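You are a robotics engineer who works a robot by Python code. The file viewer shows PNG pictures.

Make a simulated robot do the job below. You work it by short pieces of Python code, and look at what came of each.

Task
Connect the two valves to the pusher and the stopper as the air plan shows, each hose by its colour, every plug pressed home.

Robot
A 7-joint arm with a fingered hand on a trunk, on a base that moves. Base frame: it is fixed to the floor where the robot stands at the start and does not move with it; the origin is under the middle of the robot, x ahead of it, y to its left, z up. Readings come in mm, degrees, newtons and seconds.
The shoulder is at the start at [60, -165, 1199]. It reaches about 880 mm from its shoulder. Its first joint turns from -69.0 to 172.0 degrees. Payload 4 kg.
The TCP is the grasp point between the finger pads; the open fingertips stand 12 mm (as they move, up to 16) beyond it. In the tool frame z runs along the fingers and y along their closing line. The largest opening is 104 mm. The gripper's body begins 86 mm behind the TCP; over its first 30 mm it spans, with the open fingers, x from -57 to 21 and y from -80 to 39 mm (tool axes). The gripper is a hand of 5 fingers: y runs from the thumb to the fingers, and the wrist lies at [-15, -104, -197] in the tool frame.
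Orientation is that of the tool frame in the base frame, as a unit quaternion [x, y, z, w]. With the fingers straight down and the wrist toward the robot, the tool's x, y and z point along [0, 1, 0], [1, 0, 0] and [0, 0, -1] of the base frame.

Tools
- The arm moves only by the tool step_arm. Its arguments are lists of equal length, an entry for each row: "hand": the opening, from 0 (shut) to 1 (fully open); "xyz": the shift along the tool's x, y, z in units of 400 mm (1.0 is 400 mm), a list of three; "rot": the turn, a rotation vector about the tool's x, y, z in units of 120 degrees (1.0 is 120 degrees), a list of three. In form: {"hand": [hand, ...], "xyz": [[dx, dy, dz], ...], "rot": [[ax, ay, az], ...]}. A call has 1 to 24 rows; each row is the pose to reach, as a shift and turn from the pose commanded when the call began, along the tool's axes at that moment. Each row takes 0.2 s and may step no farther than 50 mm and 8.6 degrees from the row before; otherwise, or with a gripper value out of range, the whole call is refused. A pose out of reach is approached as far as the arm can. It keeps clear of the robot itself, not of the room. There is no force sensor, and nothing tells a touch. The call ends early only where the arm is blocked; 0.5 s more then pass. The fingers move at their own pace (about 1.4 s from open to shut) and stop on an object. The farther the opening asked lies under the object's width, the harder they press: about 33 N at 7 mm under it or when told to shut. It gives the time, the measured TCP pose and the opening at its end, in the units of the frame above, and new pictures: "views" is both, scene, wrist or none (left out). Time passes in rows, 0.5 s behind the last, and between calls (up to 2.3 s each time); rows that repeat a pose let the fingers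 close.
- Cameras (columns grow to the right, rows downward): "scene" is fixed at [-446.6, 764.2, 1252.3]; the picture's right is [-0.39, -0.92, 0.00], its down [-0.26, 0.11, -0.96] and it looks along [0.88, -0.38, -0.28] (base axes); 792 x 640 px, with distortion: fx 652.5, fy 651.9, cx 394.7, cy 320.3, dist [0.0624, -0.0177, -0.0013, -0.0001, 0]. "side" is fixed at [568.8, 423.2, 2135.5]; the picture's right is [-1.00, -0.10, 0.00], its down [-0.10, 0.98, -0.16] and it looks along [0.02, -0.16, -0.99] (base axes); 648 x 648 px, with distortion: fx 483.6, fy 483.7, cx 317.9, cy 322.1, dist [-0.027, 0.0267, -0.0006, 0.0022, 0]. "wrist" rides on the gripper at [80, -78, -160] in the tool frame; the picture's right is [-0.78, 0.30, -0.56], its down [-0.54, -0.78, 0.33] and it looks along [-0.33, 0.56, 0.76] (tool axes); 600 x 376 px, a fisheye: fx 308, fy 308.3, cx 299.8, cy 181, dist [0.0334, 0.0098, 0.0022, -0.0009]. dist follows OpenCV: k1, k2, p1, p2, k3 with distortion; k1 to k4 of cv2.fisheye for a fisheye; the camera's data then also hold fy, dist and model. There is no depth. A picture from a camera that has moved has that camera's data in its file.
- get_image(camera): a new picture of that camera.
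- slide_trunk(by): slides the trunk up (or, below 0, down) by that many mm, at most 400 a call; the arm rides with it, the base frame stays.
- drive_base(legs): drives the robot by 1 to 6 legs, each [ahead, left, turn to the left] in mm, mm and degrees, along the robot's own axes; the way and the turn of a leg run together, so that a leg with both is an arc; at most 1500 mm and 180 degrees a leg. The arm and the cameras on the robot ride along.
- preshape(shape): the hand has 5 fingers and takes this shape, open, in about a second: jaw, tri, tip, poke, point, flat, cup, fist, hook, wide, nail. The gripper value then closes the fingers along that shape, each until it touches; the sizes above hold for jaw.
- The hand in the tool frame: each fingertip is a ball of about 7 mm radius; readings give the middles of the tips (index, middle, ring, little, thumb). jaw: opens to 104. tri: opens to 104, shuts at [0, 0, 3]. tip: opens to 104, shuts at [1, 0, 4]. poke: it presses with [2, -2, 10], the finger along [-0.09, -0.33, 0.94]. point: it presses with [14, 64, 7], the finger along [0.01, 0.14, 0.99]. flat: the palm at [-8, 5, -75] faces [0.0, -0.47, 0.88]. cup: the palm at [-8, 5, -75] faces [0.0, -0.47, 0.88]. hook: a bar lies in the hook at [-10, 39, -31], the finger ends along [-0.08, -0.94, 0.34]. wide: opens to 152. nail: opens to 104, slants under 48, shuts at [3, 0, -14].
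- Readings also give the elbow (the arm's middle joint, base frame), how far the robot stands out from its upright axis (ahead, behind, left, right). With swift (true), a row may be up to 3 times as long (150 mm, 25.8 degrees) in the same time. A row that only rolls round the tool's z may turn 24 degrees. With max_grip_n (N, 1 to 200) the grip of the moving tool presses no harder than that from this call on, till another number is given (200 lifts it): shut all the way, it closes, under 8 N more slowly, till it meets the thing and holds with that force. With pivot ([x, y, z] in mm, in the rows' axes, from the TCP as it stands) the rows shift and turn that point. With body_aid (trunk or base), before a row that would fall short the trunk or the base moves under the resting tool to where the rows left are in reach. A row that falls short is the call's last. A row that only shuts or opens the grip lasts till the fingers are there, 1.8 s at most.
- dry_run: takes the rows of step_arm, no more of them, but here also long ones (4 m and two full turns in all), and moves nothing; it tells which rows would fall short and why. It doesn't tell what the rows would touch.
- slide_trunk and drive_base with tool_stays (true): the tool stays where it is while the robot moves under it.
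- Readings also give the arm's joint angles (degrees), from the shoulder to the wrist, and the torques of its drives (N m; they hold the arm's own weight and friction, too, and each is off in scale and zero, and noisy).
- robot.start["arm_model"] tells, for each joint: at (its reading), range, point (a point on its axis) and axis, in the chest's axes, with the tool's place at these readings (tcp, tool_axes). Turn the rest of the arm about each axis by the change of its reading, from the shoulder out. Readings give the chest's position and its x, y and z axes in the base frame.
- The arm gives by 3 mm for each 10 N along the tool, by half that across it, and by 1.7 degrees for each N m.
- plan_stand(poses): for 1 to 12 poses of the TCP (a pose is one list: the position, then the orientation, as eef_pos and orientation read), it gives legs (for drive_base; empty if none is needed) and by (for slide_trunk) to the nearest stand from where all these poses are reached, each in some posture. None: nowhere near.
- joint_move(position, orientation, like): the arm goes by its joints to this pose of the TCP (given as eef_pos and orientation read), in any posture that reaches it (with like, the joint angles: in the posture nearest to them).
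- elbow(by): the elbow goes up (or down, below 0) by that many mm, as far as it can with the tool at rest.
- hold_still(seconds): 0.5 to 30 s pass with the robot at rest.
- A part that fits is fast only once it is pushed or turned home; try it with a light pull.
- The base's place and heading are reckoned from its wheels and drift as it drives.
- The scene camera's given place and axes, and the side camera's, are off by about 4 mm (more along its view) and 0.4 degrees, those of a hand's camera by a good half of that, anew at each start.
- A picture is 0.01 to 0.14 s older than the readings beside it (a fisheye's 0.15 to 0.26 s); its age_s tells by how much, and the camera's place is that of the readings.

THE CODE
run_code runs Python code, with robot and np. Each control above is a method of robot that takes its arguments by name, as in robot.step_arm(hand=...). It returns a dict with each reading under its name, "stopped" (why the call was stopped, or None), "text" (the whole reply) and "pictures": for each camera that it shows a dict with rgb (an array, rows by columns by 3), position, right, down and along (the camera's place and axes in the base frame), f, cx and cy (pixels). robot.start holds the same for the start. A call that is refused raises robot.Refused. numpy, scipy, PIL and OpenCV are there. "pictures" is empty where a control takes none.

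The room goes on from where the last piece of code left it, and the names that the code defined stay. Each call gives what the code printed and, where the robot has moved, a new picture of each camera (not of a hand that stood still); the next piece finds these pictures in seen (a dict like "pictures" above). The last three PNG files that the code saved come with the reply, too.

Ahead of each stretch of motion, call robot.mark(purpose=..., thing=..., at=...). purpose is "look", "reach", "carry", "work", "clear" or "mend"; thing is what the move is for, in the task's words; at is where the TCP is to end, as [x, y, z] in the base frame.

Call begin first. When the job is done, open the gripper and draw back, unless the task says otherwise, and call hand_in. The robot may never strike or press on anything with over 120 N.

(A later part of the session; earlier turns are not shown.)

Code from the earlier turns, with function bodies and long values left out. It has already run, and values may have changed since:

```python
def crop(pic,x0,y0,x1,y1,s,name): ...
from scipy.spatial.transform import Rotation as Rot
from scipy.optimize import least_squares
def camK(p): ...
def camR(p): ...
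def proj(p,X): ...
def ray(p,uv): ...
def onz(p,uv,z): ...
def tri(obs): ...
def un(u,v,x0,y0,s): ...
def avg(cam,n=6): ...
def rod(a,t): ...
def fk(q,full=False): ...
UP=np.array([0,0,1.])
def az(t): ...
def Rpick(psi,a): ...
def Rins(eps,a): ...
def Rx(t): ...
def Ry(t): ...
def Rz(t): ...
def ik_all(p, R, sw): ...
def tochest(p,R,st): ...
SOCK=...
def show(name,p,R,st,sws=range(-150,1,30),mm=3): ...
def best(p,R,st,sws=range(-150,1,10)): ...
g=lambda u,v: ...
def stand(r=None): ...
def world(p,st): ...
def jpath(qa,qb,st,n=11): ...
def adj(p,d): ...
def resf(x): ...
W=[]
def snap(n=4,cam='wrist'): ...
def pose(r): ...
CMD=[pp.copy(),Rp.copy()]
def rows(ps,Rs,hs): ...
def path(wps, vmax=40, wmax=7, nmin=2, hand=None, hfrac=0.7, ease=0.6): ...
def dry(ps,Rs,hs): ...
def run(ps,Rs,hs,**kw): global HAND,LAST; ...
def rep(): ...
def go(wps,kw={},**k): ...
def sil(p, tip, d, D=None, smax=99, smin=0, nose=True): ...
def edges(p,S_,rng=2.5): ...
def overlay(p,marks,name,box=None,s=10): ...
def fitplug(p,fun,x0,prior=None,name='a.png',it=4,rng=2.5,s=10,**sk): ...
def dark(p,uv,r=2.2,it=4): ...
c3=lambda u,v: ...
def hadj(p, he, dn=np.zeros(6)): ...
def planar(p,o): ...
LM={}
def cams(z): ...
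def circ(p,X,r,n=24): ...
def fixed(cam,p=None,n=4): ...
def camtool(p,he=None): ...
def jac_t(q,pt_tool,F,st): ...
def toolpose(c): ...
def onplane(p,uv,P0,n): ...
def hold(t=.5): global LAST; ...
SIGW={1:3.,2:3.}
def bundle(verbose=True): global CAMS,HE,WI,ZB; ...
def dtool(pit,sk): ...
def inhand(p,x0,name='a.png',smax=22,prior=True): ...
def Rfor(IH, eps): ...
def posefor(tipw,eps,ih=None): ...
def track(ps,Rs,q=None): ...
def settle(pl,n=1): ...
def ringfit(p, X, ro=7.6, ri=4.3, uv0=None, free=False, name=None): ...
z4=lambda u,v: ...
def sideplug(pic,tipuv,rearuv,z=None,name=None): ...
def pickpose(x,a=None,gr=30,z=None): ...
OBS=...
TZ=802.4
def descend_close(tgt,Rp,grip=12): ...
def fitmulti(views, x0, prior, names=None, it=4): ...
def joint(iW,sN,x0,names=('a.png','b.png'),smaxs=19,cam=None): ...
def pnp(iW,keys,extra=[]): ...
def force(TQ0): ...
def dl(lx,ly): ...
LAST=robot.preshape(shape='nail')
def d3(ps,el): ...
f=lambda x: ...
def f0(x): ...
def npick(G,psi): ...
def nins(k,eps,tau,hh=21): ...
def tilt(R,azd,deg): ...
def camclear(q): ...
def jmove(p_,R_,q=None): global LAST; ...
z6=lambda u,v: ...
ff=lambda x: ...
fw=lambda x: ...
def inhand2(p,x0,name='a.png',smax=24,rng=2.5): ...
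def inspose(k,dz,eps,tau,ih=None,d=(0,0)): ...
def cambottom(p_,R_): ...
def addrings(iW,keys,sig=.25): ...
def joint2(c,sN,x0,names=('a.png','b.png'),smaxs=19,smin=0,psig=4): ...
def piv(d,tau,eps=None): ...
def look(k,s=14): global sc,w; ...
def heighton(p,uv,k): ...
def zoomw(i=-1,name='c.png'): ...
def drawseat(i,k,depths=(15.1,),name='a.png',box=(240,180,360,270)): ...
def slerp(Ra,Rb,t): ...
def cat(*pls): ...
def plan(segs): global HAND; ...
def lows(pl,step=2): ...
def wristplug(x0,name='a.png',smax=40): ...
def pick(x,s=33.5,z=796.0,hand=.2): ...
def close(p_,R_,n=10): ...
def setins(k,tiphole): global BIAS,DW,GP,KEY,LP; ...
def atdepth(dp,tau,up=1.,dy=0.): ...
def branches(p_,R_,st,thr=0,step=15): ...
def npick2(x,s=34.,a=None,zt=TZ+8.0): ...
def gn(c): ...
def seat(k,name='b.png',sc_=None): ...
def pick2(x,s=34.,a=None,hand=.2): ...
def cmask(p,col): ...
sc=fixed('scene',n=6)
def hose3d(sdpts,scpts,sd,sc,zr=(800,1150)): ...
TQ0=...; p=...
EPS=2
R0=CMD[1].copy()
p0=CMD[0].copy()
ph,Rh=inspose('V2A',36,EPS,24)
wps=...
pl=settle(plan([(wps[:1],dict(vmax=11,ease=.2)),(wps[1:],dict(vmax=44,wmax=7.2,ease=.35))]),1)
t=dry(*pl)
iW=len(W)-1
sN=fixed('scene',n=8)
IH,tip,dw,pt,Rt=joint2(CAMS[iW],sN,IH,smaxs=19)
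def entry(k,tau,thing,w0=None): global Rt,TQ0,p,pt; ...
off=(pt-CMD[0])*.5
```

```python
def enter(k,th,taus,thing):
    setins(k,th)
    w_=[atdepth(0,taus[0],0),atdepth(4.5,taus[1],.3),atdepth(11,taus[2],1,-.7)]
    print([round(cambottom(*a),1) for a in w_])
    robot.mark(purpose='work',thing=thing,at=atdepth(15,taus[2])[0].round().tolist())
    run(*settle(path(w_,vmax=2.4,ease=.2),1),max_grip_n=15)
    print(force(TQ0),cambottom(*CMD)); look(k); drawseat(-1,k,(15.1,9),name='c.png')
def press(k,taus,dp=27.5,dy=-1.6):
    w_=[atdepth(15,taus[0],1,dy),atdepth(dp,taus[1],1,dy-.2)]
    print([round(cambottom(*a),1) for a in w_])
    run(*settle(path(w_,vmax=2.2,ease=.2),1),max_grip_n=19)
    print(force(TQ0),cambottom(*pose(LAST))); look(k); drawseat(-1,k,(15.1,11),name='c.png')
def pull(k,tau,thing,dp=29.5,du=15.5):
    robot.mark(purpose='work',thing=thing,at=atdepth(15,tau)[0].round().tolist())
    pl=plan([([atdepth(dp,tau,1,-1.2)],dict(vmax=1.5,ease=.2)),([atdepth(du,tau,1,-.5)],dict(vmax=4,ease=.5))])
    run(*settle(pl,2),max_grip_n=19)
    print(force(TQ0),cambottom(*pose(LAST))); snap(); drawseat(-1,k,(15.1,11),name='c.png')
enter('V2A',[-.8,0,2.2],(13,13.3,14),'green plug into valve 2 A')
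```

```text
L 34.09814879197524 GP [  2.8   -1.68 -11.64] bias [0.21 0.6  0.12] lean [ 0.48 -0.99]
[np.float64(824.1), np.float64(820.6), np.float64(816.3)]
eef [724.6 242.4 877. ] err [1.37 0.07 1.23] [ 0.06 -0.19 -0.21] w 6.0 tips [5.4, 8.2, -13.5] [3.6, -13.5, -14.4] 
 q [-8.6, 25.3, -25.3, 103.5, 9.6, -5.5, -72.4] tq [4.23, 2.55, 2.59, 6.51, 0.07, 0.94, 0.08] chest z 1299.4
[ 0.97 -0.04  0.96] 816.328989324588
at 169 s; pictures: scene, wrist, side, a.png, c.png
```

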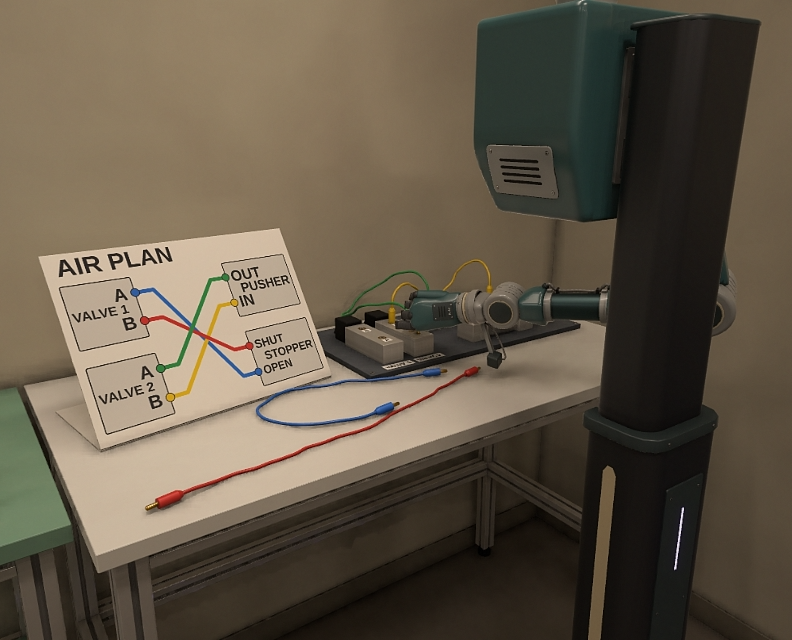

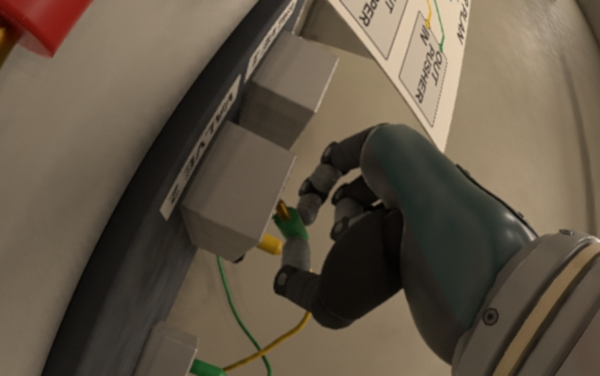

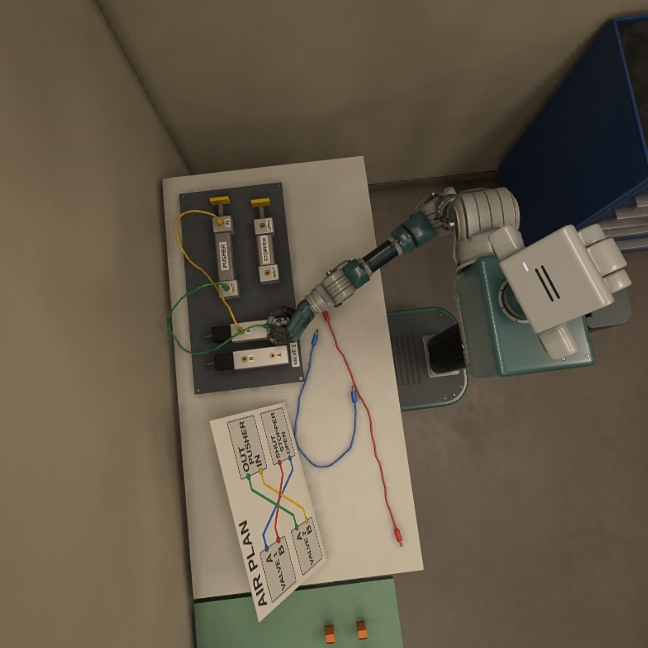

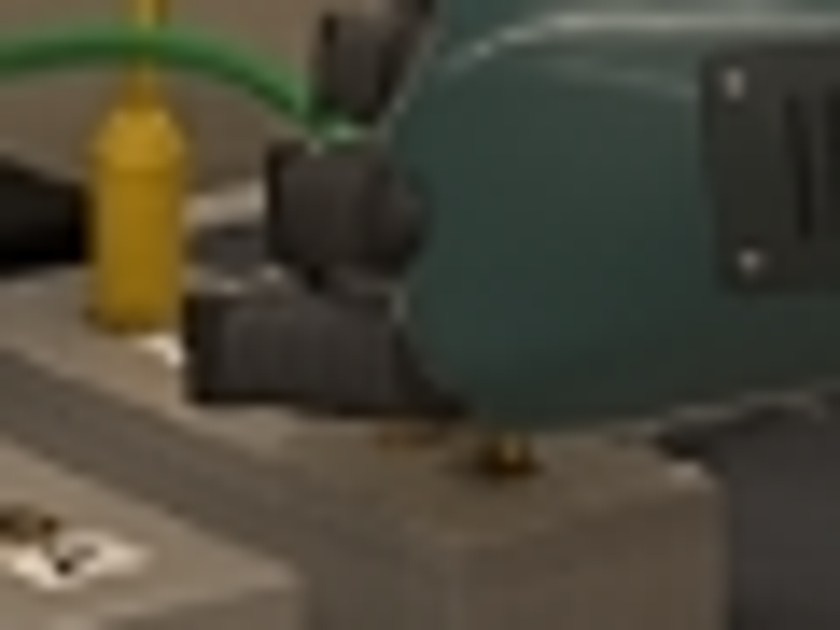

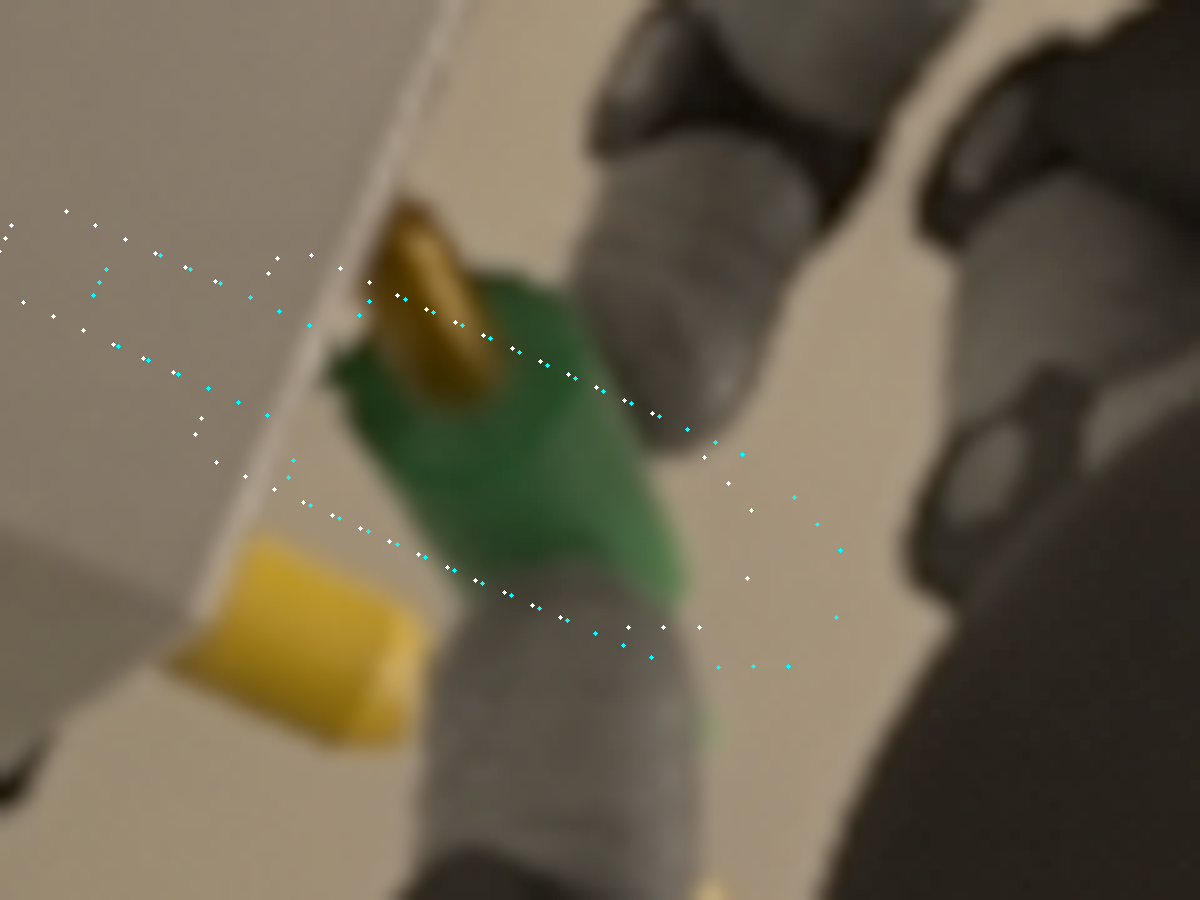

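```python
def seatpts(p,k): return proj(p,np.array([s_[0] for s_ in sil(p,LM[k]-UP*15.1,-UP,smin=15,nose=False)]))
def ringpts(p,k,r=3.): return proj(p,LM[k]+r*np.c_[np.cos(np.arange(12)*np.pi/6),np.sin(np.arange(12)*np.pi/6),np.zeros(12)])
p=hadj(W[-2],HE); overlay(p,[(seatpts(p,'V2B'),(255,255,255)),(ringpts(p,'V2A'),(0,255,255)),(ringpts(p,'V2A',8),(255,0,255))],'a.png',box=(215,180,345,275),s=9)
IH0=IH.copy(); print(inhand2(W[-2],IH0,name=None,smax=26))
p=hadj(W[-1],HE); pt,Rt=toolpose(p)
tipw=onz(sc,un(510,455,382,300,14),LM['V2A'][2]+2); print(np.ravel(proj(sc,LM['V2A'])),tipw, tri([(p,un(395,230,240,180,10)),(sc,un(510,452,int(np.ravel(proj(sc,LM['V2A']))[0])-30,int(np.ravel(proj(sc,LM['V2A']))[1])-30,14))]))
```

```text
fit rms px 0.2 n 31 / 31
in hand [36.2  -2.34 -3.1  12.94 -1.84] at the tips [  2.8   -1.24 -10.77]
[36.2  -2.34 -3.1  12.94 -1.84]
[412.35 330.79] [693.31 235.94 854.65] (array([688.57, 238.39, 856.18]), [array([0.8, 0.9]), array([-0.1,  0.3])])
at 169 s; pictures: a.png
```

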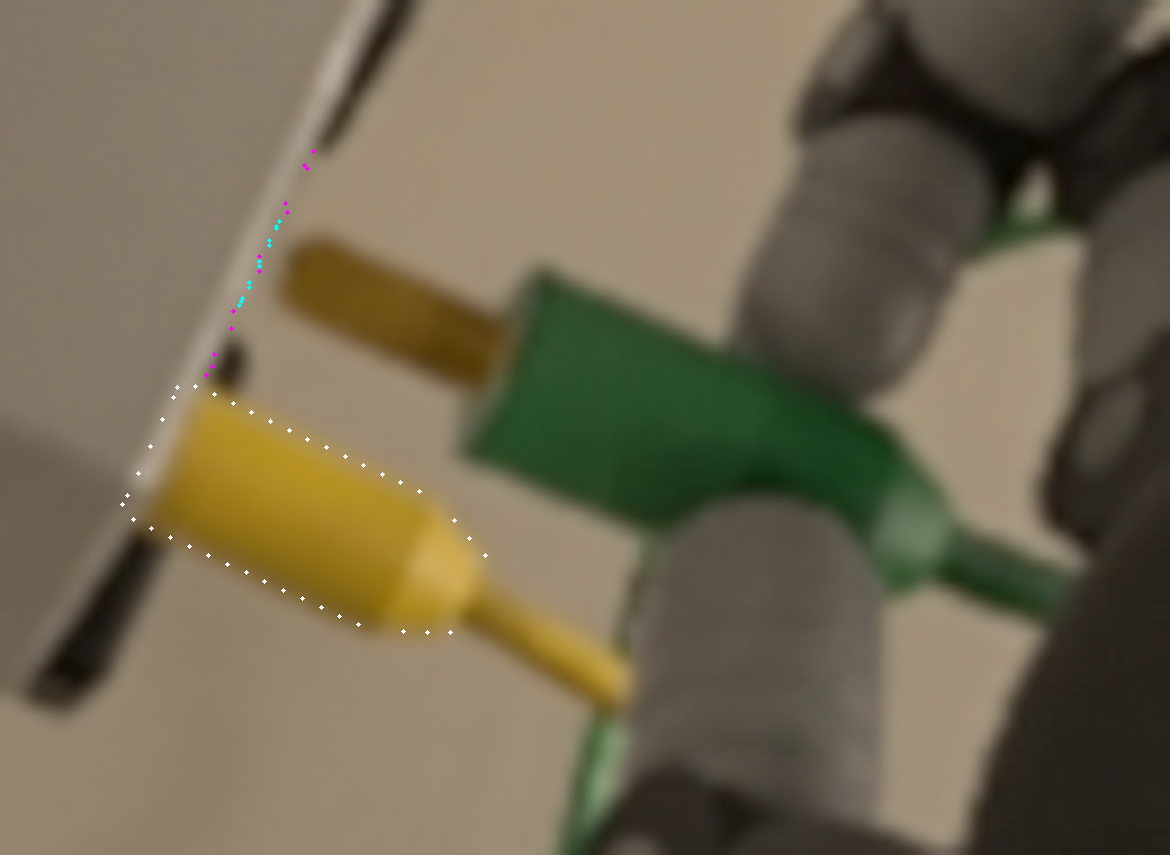

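```python
p=hadj(W[-1],HE); pt,Rt=toolpose(p)
t0=Rt.T@(np.array([687.5,238.3,854.5])-pt); print(t0)
q=camtool(p)
def prg(x):
    d=dtool(x[3],x[4]); g=x[:3]-d*(x[0]-4.3)/d[0]; return np.r_[(g[1]+2.5)/1.2,(g[2]+12)/1.5,((pt+Rt@(x[:3]-d*2.9))[2]-LM['V2A'][2]-2.9)/1.0]
x=fitplug(q,lambda x:(x[:3],dtool(x[3],x[4])),np.r_[t0,-33,0],prior=prg,name='a.png',smax=24,s=16,rng=3,it=6)
d=dtool(x[3],x[4]); print(x,'pinch',x[:3]-d*(x[0]-4.3)/d[0],'tip world',pt+Rt@x[:3],'dir',Rt@d,np.degrees(np.arccos(-(Rt@d)[2])))
sc=fixed('scene',n=8); overlay(sc,[(proj(sc,np.array([s_[0] for s_ in sil(sc,pt+Rt@x[:3],Rt@d,smax=14)])),(255,255,255)),(ringpts(sc,'V2A',8),(0,255,255))],'b.png',s=22)
```

```text
[ 30.06  -1.95 -29.19]
fit rms px 0.65 n 27 / 27
[ 31.81  -8.12 -37.42 -43.68  -7.15] pinch [  4.3   -3.35 -11.15] tip world [679.3  231.84 854.78] dir [-0.83 -0.15 -0.53] 57.97031812010083
at 169 s; pictures: a.png, b.png
```

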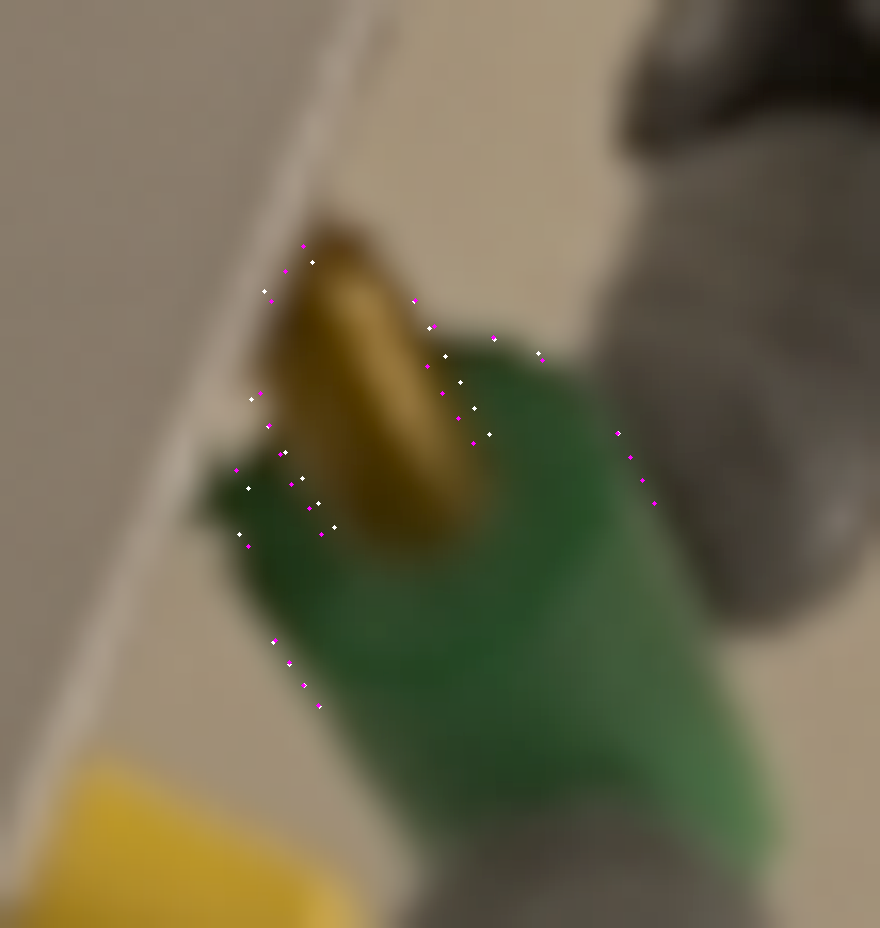

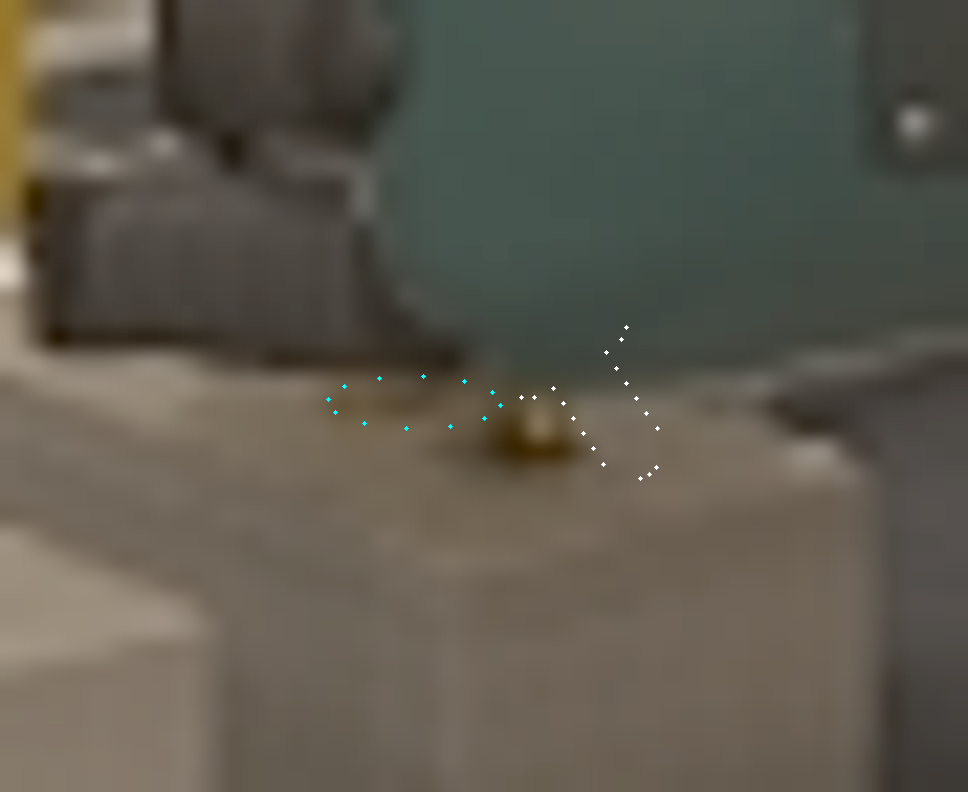

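```python
box=overlay(sc,[(proj(sc,np.array([s_[0] for s_ in sil(sc,pt+Rt@x[:3],Rt@d,smax=14)])),(255,255,255)),(ringpts(sc,'V2A',8),(0,255,255))],'b.png',s=22)
uS=un(543,432,box[0],box[1],22); uw=lambda a,b:un(a,b,240,180,10)
def linedist(p,uv,tip,d):
    r_=ray(p,uv); n=np.cross(r_,d); n/=np.linalg.norm(n); return abs((tip-p['position'])@n)
def rs(x):
    d=dtool(x[3],x[4]); tw=pt+Rt@x[:3]; dw=Rt@d; g=x[:3]-d*(x[0]-4.4)/d[0]
    o=[(proj(sc,tw-dw*2.9)[0]-uS)/[.3,.5],(proj(p,tw-dw*2.9)[0]-uw(402,255))/1.2,(proj(p,tw-dw*15.1)[0]-uw(455,362))/1.0]
    o.append([(linedist(p,uw(*a),tw,dw)-6.7)/.3 for a in [(335,385),(400,490),(455,575),(578,315),(640,440),(680,560)]])
    o.append([(g[1]+2.5)/1.2,(g[2]+12)/2,((tw-dw*2.9)[2]-LM['V2A'][2]-2.9)/1.5])
    return np.concatenate(o)
so=least_squares(rs,np.r_[t0,-33,0]); x=so.x; d=dtool(x[3],x[4]); print(so.fun.round(1))
print(x,'pinch',x[:3]-d*(x[0]-4.4)/d[0],'L',(x[0]-4.4)/d[0],'tip world',pt+Rt@x[:3],'dir',Rt@d,np.degrees(np.arccos(-(Rt@d)[2])),np.sqrt(np.diag(np.linalg.inv(so.jac.T@so.jac))))
overlay(p,[(proj(p,np.array([s_[0] for s_ in sil(p,pt+Rt@x[:3],Rt@d)])),(255,255,255))],'a.png',s=14)
overlay(sc,[(proj(sc,np.array([s_[0] for s_ in sil(sc,pt+Rt@x[:3],Rt@d,smax=14)])),(255,255,255)),(ringpts(sc,'V2A',8),(0,255,255))],'b.png',s=22)
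```

```text
[ 0.3  0.   0.1 -1.   1.2  0.3  0.3 -0.3 -1.1 -0.   1.  -1.6  0.4  1.6  0.4]
[ 30.55  -2.5  -31.17 -40.54  -0.83] pinch [ 4.4  -2.   -8.81] L 34.412979425780485 tip world [685.48 237.68 854.51] dir [-0.81 -0.04 -0.58] 54.5785837535189 [0.47 0.46 0.66 1.46 1.71]
at 169 s; pictures: a.png, b.png
```

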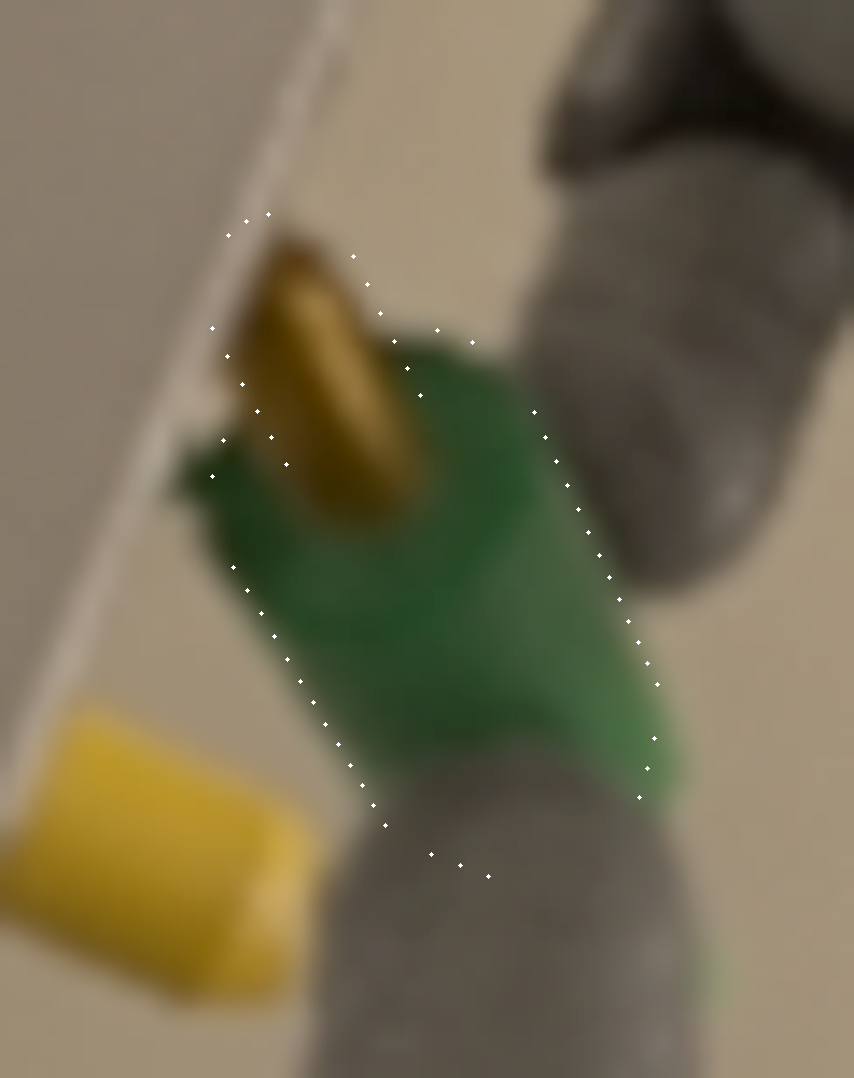

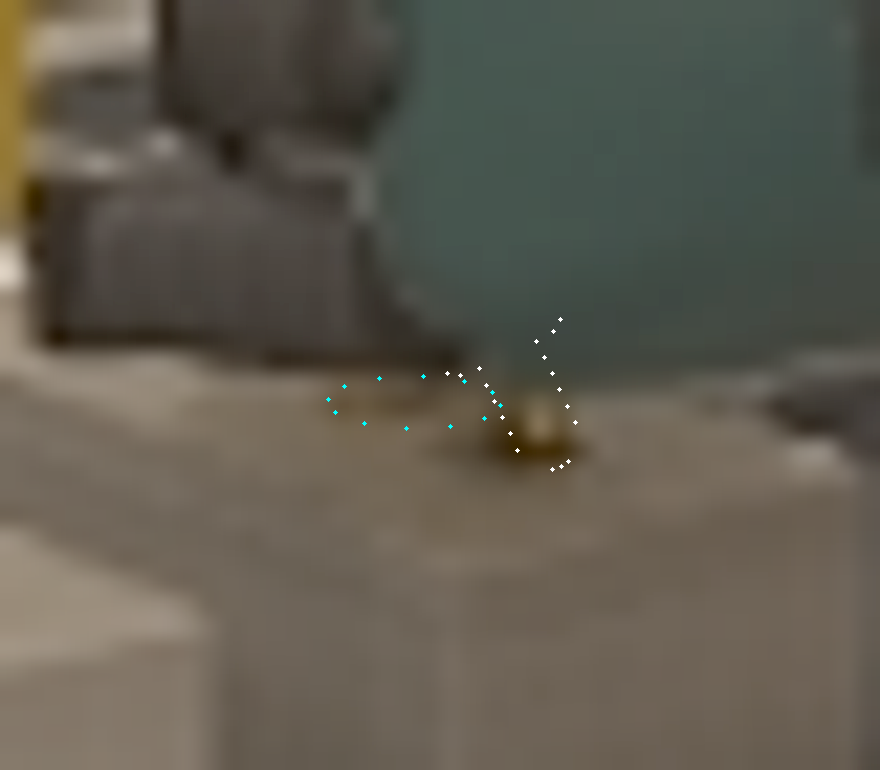

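```python
IHt=np.array([30.0,-2.0,-29.8,-38,-.8]); dt_=dtool(IHt[3],IHt[4]); Ct=IHt[:3]-dt_*2.5
print('nose centre now',pt+Rt@Ct-LM['V2A'],'cmd-real',CMD[0]-pt)
EPS=9; e=az(EPS); R1=Rins(EPS,14); b_=(CMD[0]-pt)*.7
pA=LM['V2A']+1.0*e+[0,0,5.2]-R1@Ct+b_
w_=[(CMD[0]+[1.5,0,3.5],CMD[1].copy()),(pA+[0,0,.8]-4*e,R1),(pA,R1)]
print(pA,cambottom(pA,R1),(pA+R1@[84,-85,-170]).round())
robot.mark(purpose='mend',thing='green plug at valve 2 A',at=pA.round().tolist())
run(*settle(path(w_,vmax=5,wmax=2,ease=.6),2))
look('V2A'); p=hadj(W[-1],HE); pt,Rt=toolpose(p); print('nose centre',pt+Rt@Ct-LM['V2A'])
overlay(p,[(proj(p,np.array([s_[0] for s_ in sil(p,pt+Rt@IHt[:3],Rt@dt_)])),(255,255,255)),(ringpts(p,'V2A'),(0,255,255)),(seatpts(p,'V2B'),(255,0,255))],'c.png',box=(240,180,340,270),s=10)
overlay(sc,[(proj(sc,np.array([s_[0] for s_ in sil(sc,pt+Rt@IHt[:3],Rt@dt_,smax=14)])),(255,255,255)),(ringpts(sc,'V2A',8),(0,255,255))],'b.png',s=22)
```

```text
nose centre now [-22.19  -2.01   3.6 ] cmd-real [ 0.2   0.97 -0.83]
[745.68 248.46 877.63] 818.1896501809703 [576. 136. 837.]
eef [748.1 248.3 878.4] err [ 2.42 -0.16  0.77] [0.22 0.12 0.21] w 6.4 tips [4.5, 9.8, -13.0] [5.7, -12.0, -14.4] 
 q [1.9, 35.2, -36.0, 99.1, 15.8, -0.8, -67.7] tq [7.36, 5.11, 4.89, 6.41, 0.07, 1.06, 0.03] chest z 1299.5
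nose centre [2.07 1.38 5.08]
at 173 s; pictures: scene, wrist, side, a.png, c.png, b.png
```

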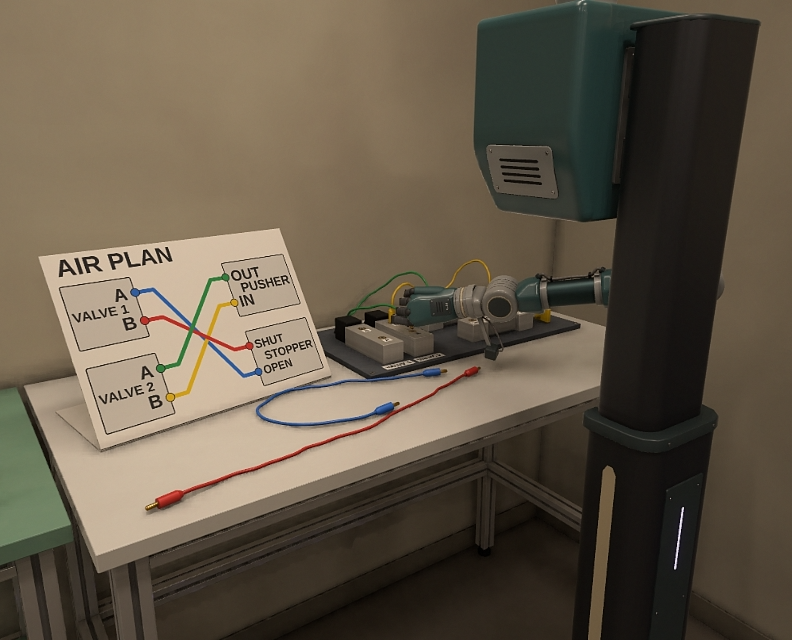

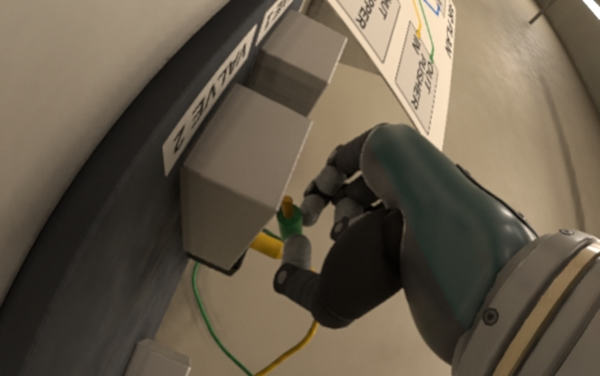

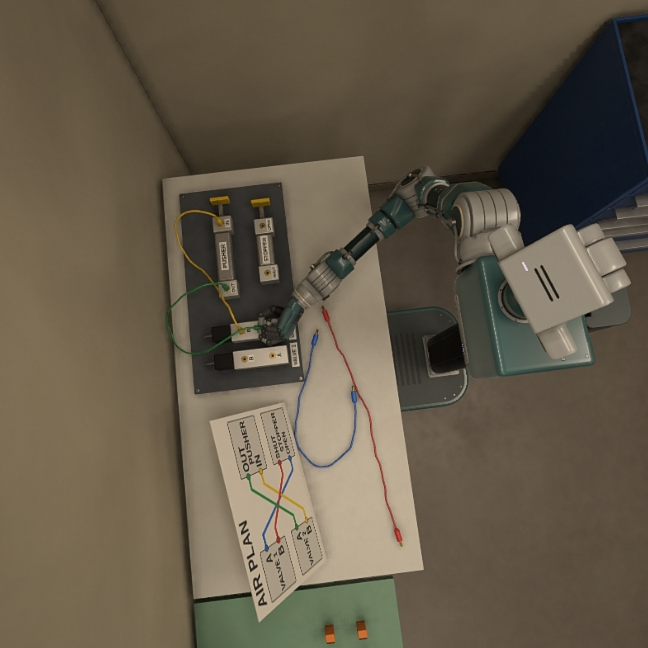

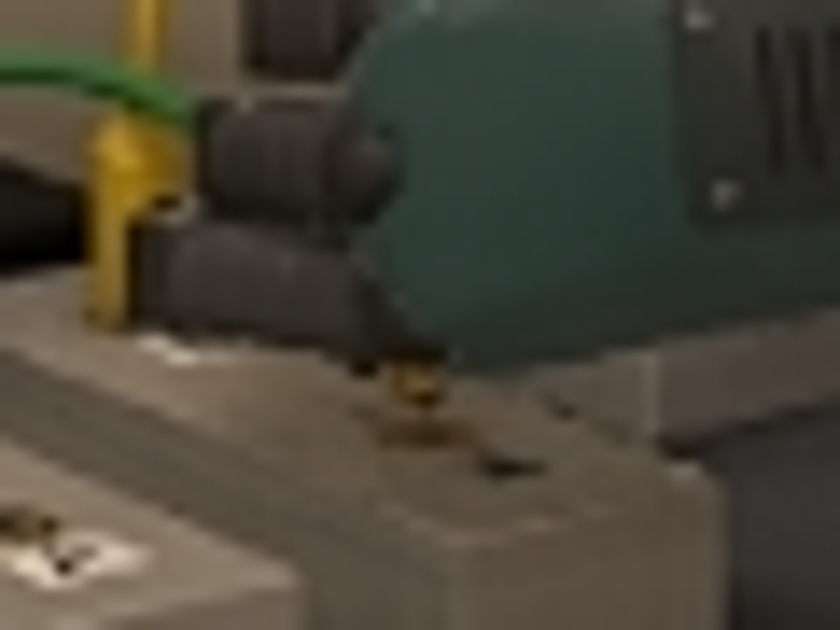

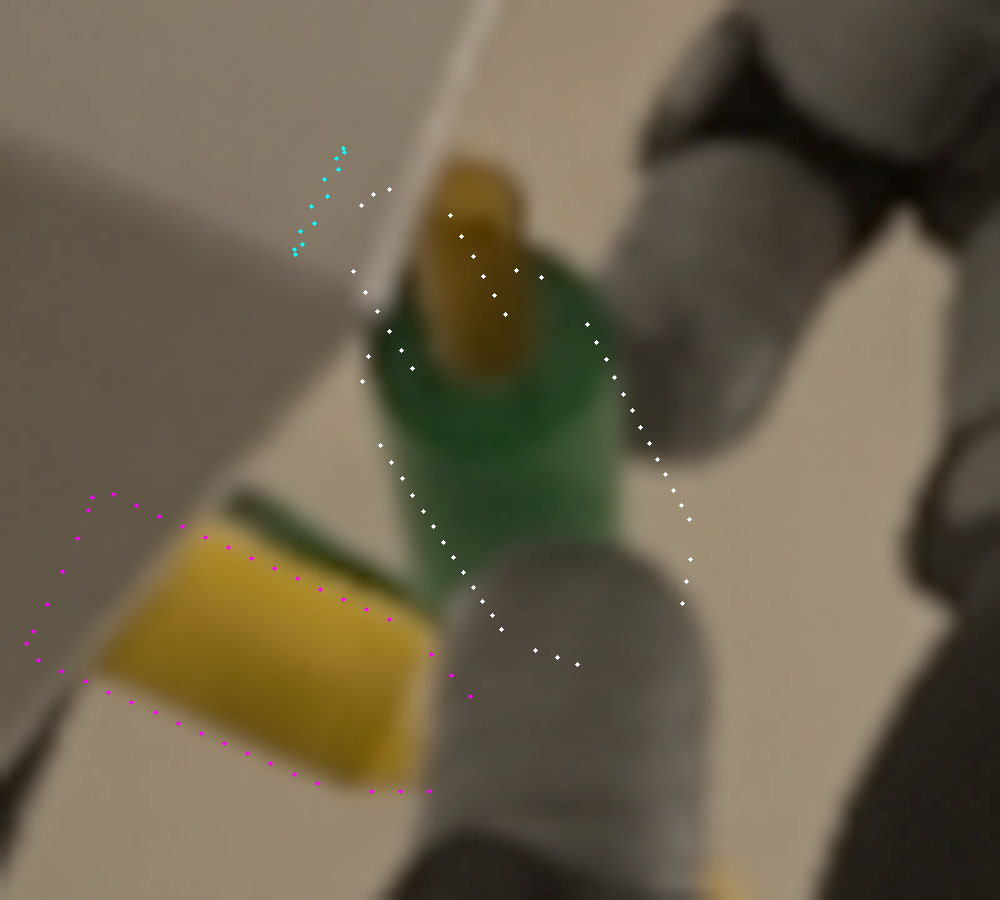

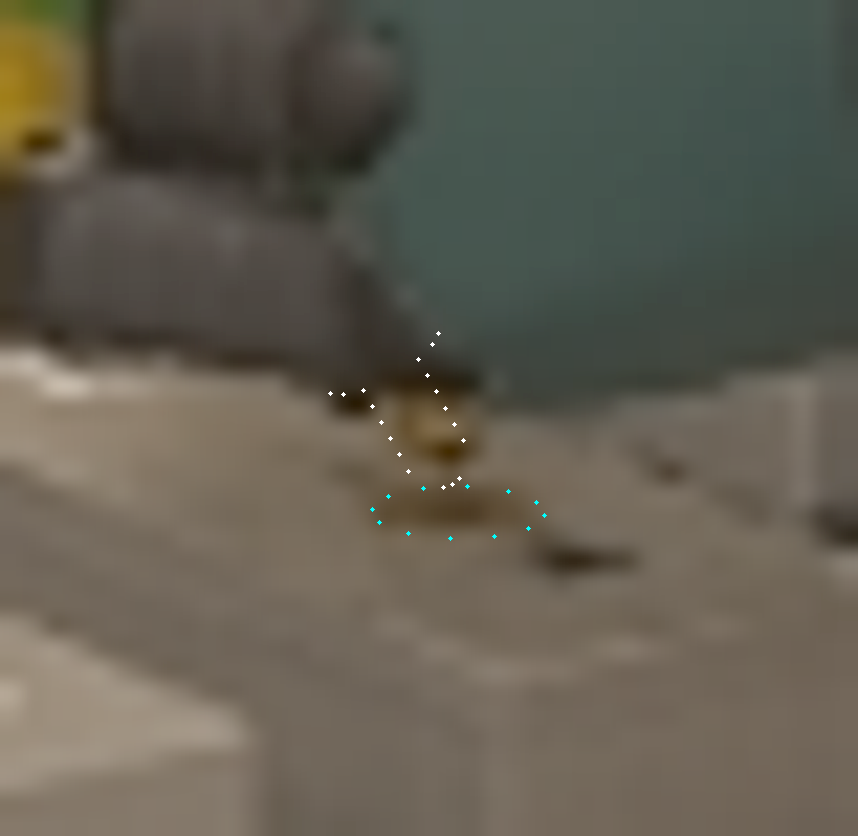

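```python
box=overlay(sc,[(proj(sc,np.array([s_[0] for s_ in sil(sc,pt+Rt@IHt[:3],Rt@dt_,smax=14)])),(255,255,255)),(ringpts(sc,'V2A',8),(0,255,255))],'b.png',s=22)
uS=un(442,432,box[0],box[1],22)
def rs(x):
    d=dtool(x[3],x[4]); tw=pt+Rt@x[:3]; dw=Rt@d; g=x[:3]-d*34
    o=[(proj(sc,tw-dw*2.0)[0]-uS)/[.25,.4],(proj(p,tw-dw*2.0)[0]-uw(472,208))/.6,(proj(p,tw-dw*15.1)[0]-uw(488,338))/.8]
    o.append([(linedist(p,uw(*a),tw,dw)-6.7)/.25 for a in [(372,390),(392,490),(412,580),(617,400),(619,470),(617,530)]])
    o.append([(g[0]-5)/1.5,(g[1]+1.5)/1.2,(g[2]+11.5)/2.5])
    return np.concatenate(o)
so=least_squares(rs,[26,-2,-33,-50,0]); x=so.x; d=dtool(x[3],x[4]); print(so.fun.round(1))
print(x,'pinch',x[:3]-d*34,'centre-hole',pt+Rt@(x[:3]-d*2.9)-LM['V2A'],'dir',Rt@d,np.degrees(np.arccos(-(Rt@d)[2])),np.sqrt(np.diag(np.linalg.inv(so.jac.T@so.jac))))
overlay(p,[(proj(p,np.array([s_[0] for s_ in sil(p,pt+Rt@x[:3],Rt@d)])),(255,255,255))],'a.png',s=14)
overlay(sc,[(proj(sc,np.array([s_[0] for s_ in sil(sc,pt+Rt@x[:3],Rt@d,smax=14)])),(255,255,255)),(ringpts(sc,'V2A',8),(0,255,255))],'b.png',s=22)
# a close look at a socket from an earlier picture
crop(W[[i for i in WI if any(o[0]==i and o[1]=='SHUT' for o in OBS)][-1]],75,255,130,315,16,'c.png')
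```

```text
[-0.1  1.3  0.3  0.2  0.1  0.5  0.5  0.1 -0.7  0.6  0.2 -1.1  1.3  0.4  1.8]
[ 27.83  -0.21 -33.82 -52.05   1.44] pinch [ 6.93 -1.06 -7.02] centre-hole [-0.86  2.61  7.8 ] dir [-0.91 -0.12 -0.41] 66.0913138929011 [0.3  0.35 0.49 0.79 1.48]
at 173 s; pictures: a.png, b.png, c.png
```

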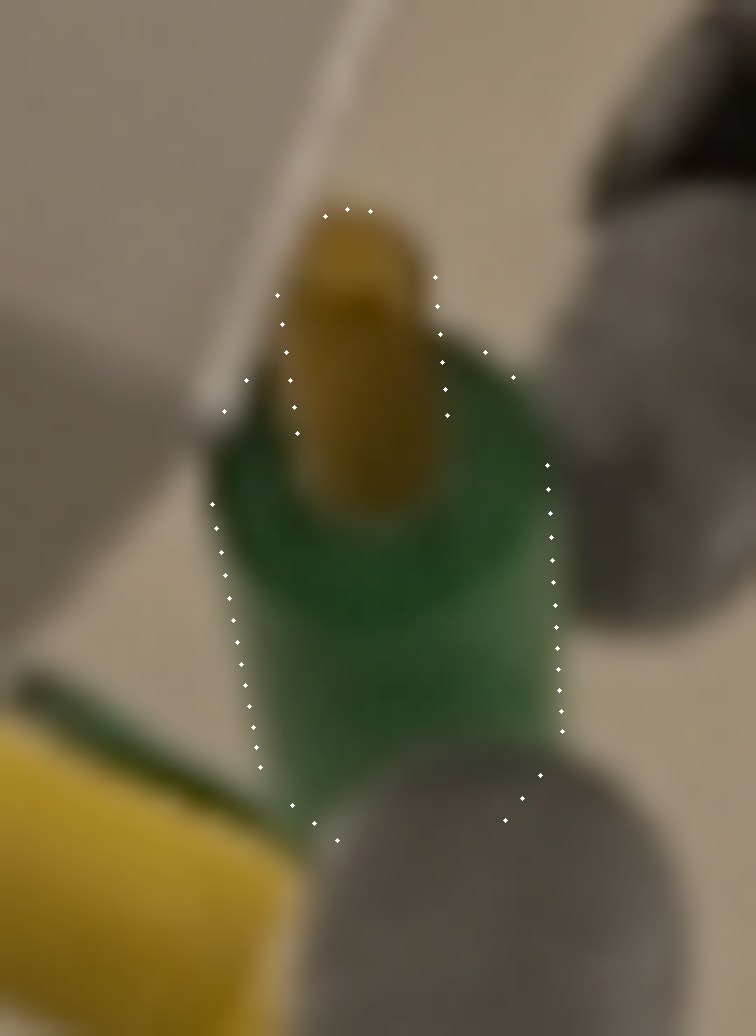

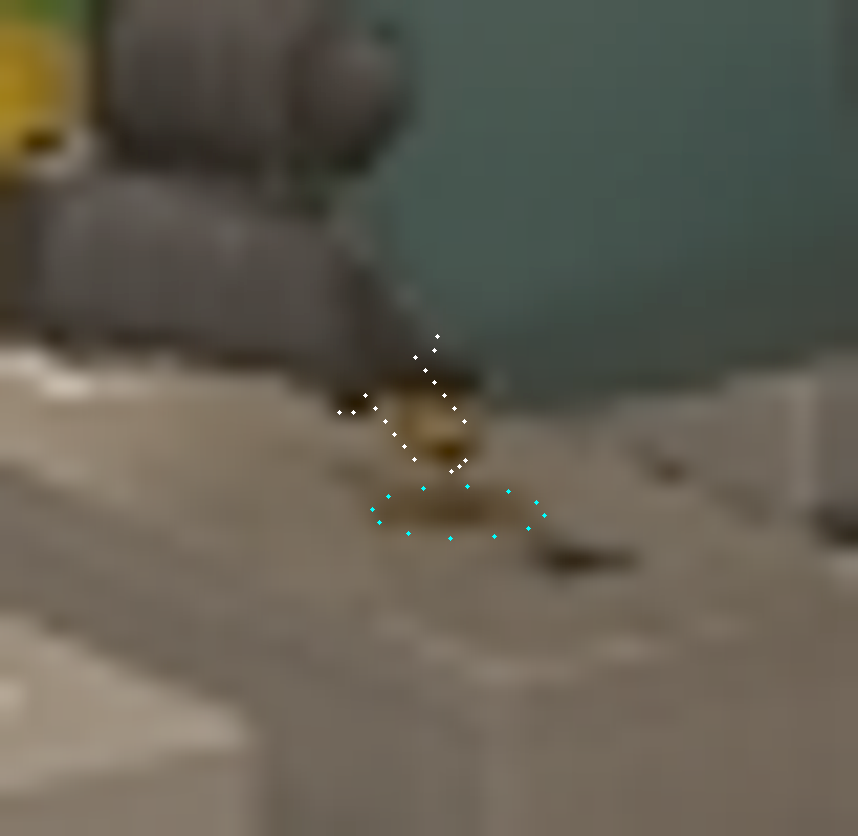

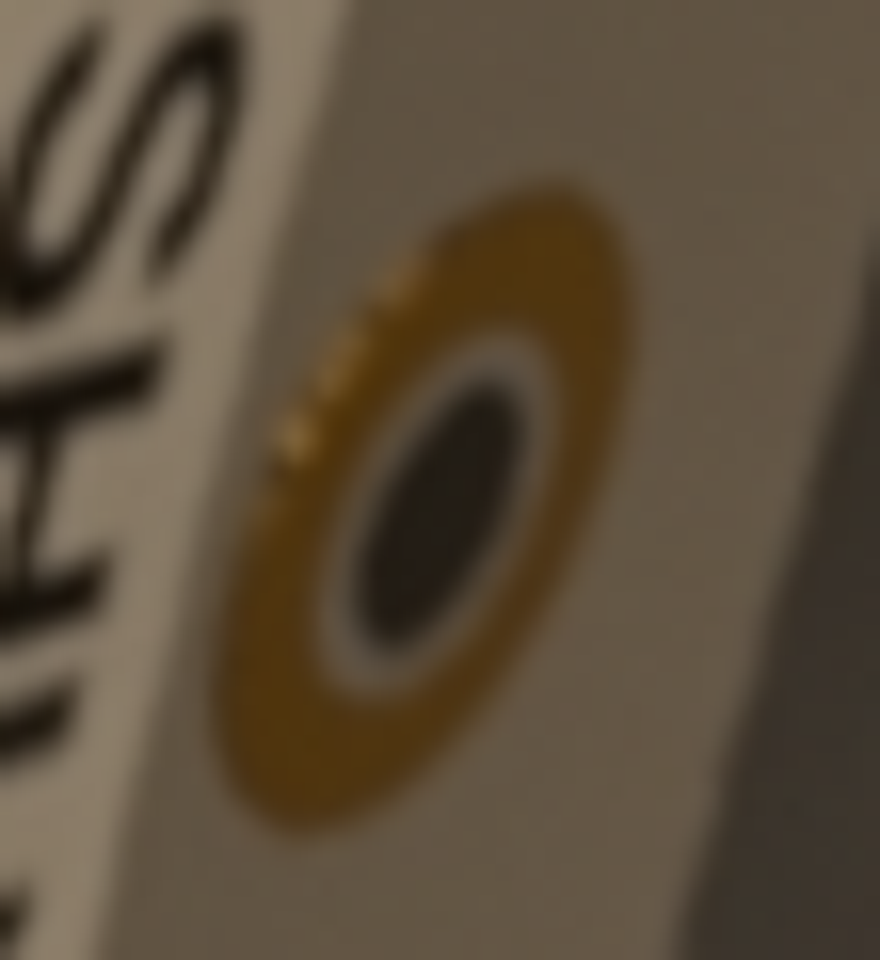

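```python
PIN=np.array([6.5,-1,-8.])
Rl=Rins(-22,42); pL=np.array([446,338,TZ+7.5])-Rl@PIN
R0=CMD[1].copy(); p0=CMD[0].copy()
wps=[(p0+[-8,2,16],Rins(7,19)),(np.array([660,275,905.]),Rins(0,30)),(np.array([520,320,870.]),Rins(-16,40)),(pL+[4,-1,14],Rl),(pL,Rl)]
pl=settle(path(wps,vmax=26,wmax=5,ease=.8),1); print(len(pl[0])); lows(pl,2); print(dry(*pl)); branches(pL,Rl,stand(),3)
```

```text
17
tcp [744. 249. 883.] low [705. 174. 872.] cam [582. 146. 848.] 828
tcp [732. 252. 896.] low [688. 179. 889.] cam [563. 156. 877.] 860
tcp [684. 267. 904.] low [635. 198. 903.] cam [508. 183. 905.] 889
tcp [626. 286. 902.] low [619. 262. 902.] cam [443. 220. 920.] 904
tcp [568. 306. 888.] low [558. 282. 888.] cam [380. 260. 918.] 903
tcp [516. 321. 868.] low [504. 299. 869.] cam [328. 295. 910.] 896
tcp [474. 331. 842.] low [460. 309. 843.] cam [285. 317. 887.] 873
tcp [458. 335. 817.] low [443. 314. 818.] cam [269. 327. 865.] 850
tcp [456. 335. 809.] low [441. 314. 810.] cam [267. 327. 857.] 843
every row is in reach
fingertips at the last pose, as now bent (base frame): [[449.0, 349.0, 815.0], [420.0, 346.0, 854.0], [425.0, 343.0, 872.0], [428.0, 340.0, 885.0], [439.0, 328.0, 817.0]]
L 411
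   -75 [  52.    0. -139.  110.  -11. -108.   67.] 7.5
   -60 [  43.    8. -129.  110.  -23. -104.   54.] 11.2
   -60 [  43.    8. -129.  110.  157.  104. -126.] 7.0
   -45 [  33.   15. -118.  110.  -33.  -98.   43.] 17.2
   -45 [  33.   15. -118.  110.  147.   98. -137.] 17.2
   -30 [  21.   19. -105.  110.  -42.  -90.   33.] 24.9
   -30 [  21.   19. -105.  110.  138.   90. -147.] 24.8
   -15 [  9.  21. -92. 110. -49. -81.  24.] 33.8
   -15 [   9.   21.  -92.  110.  131.   81. -156.] 16.0
   0 [ -4.  20. -78. 110. -56. -71.  16.] 33.8
   0 [  -4.   20.  -78.  110.  124.   71. -164.] 8.1
   15 [-16.  16. -65. 110. -61. -60.   9.] 33.8
at 173 s; pictures: scene, wrist, side
```

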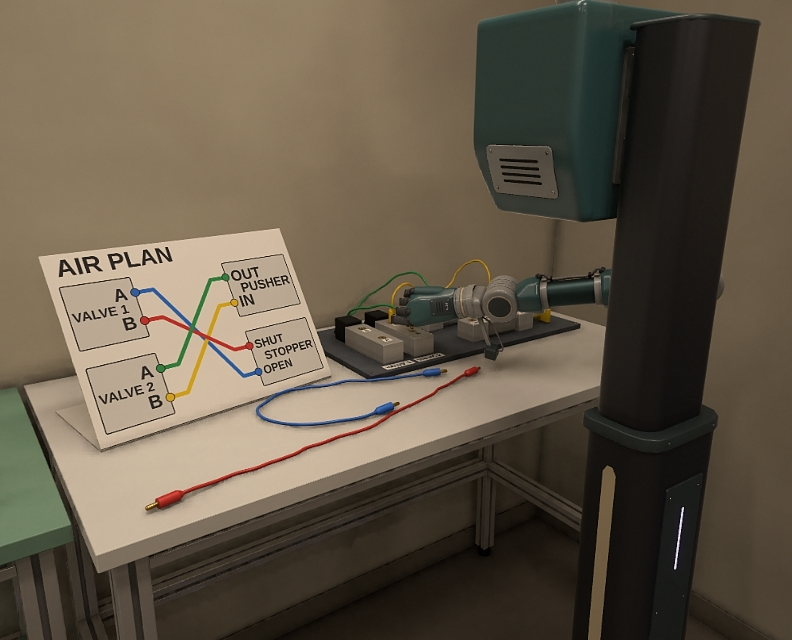

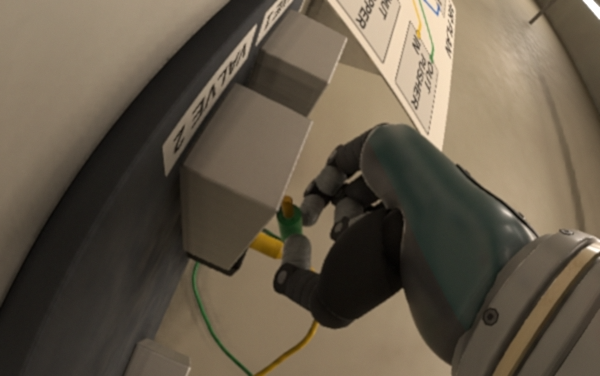

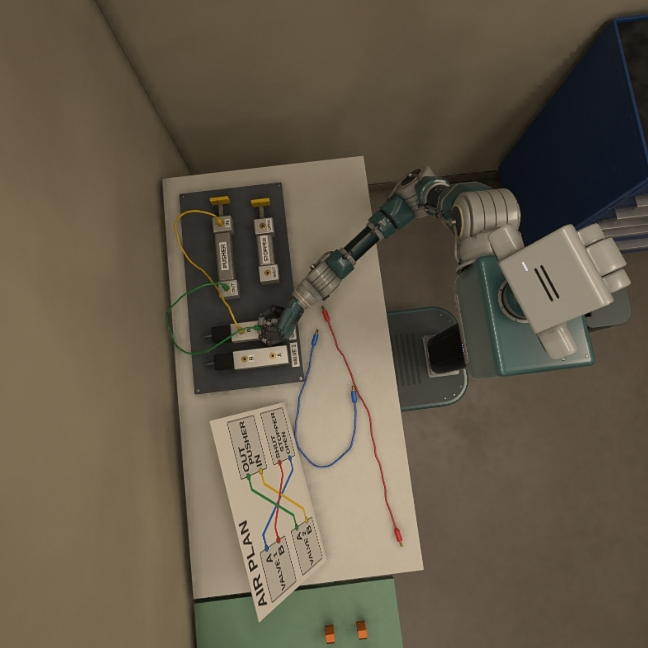

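```python
pL=np.array([429,340,TZ+8.0])-Rl@PIN
wps=[(p0+[-8,2,16],Rins(7,19)),(np.array([660,275,905.]),Rins(0,30)),(np.array([510,320,868.]),Rins(-16,40)),(pL+[5,-1,14],Rl),(pL,Rl)]
pl=settle(path(wps,vmax=26,wmax=5,ease=.8),1); t=dry(*pl); print(t[:30])
if t.startswith('every'):
    robot.mark(purpose='mend',thing='green plug, laid down for a new grip',at=pL.round().tolist())
    run(*pl); w=snap(); crop(w,200,140,380,300,6,'c.png'); sc=fixed('scene',n=4); crop(sc,370,350,490,440,8,'b.png')
```

```text
every row is in reach
fingerti
eef [439.  336.9 809.7] err [ 0.08 -0.17 -0.18] [0.11 0.02 0.21] w 0.1 tips [3.5, 2.6, -14.1] [2.6, -6.0, -14.9] 
 q [-15.7, 17.3, -68.9, 110.4, -62.6, -62.8, 11.4] tq [-0.28, -2.61, -0.36, 6.99, -0.78, 0.37, 0.08] chest z 1299.2
at 178 s; pictures: scene, wrist, side, c.png, b.png
```

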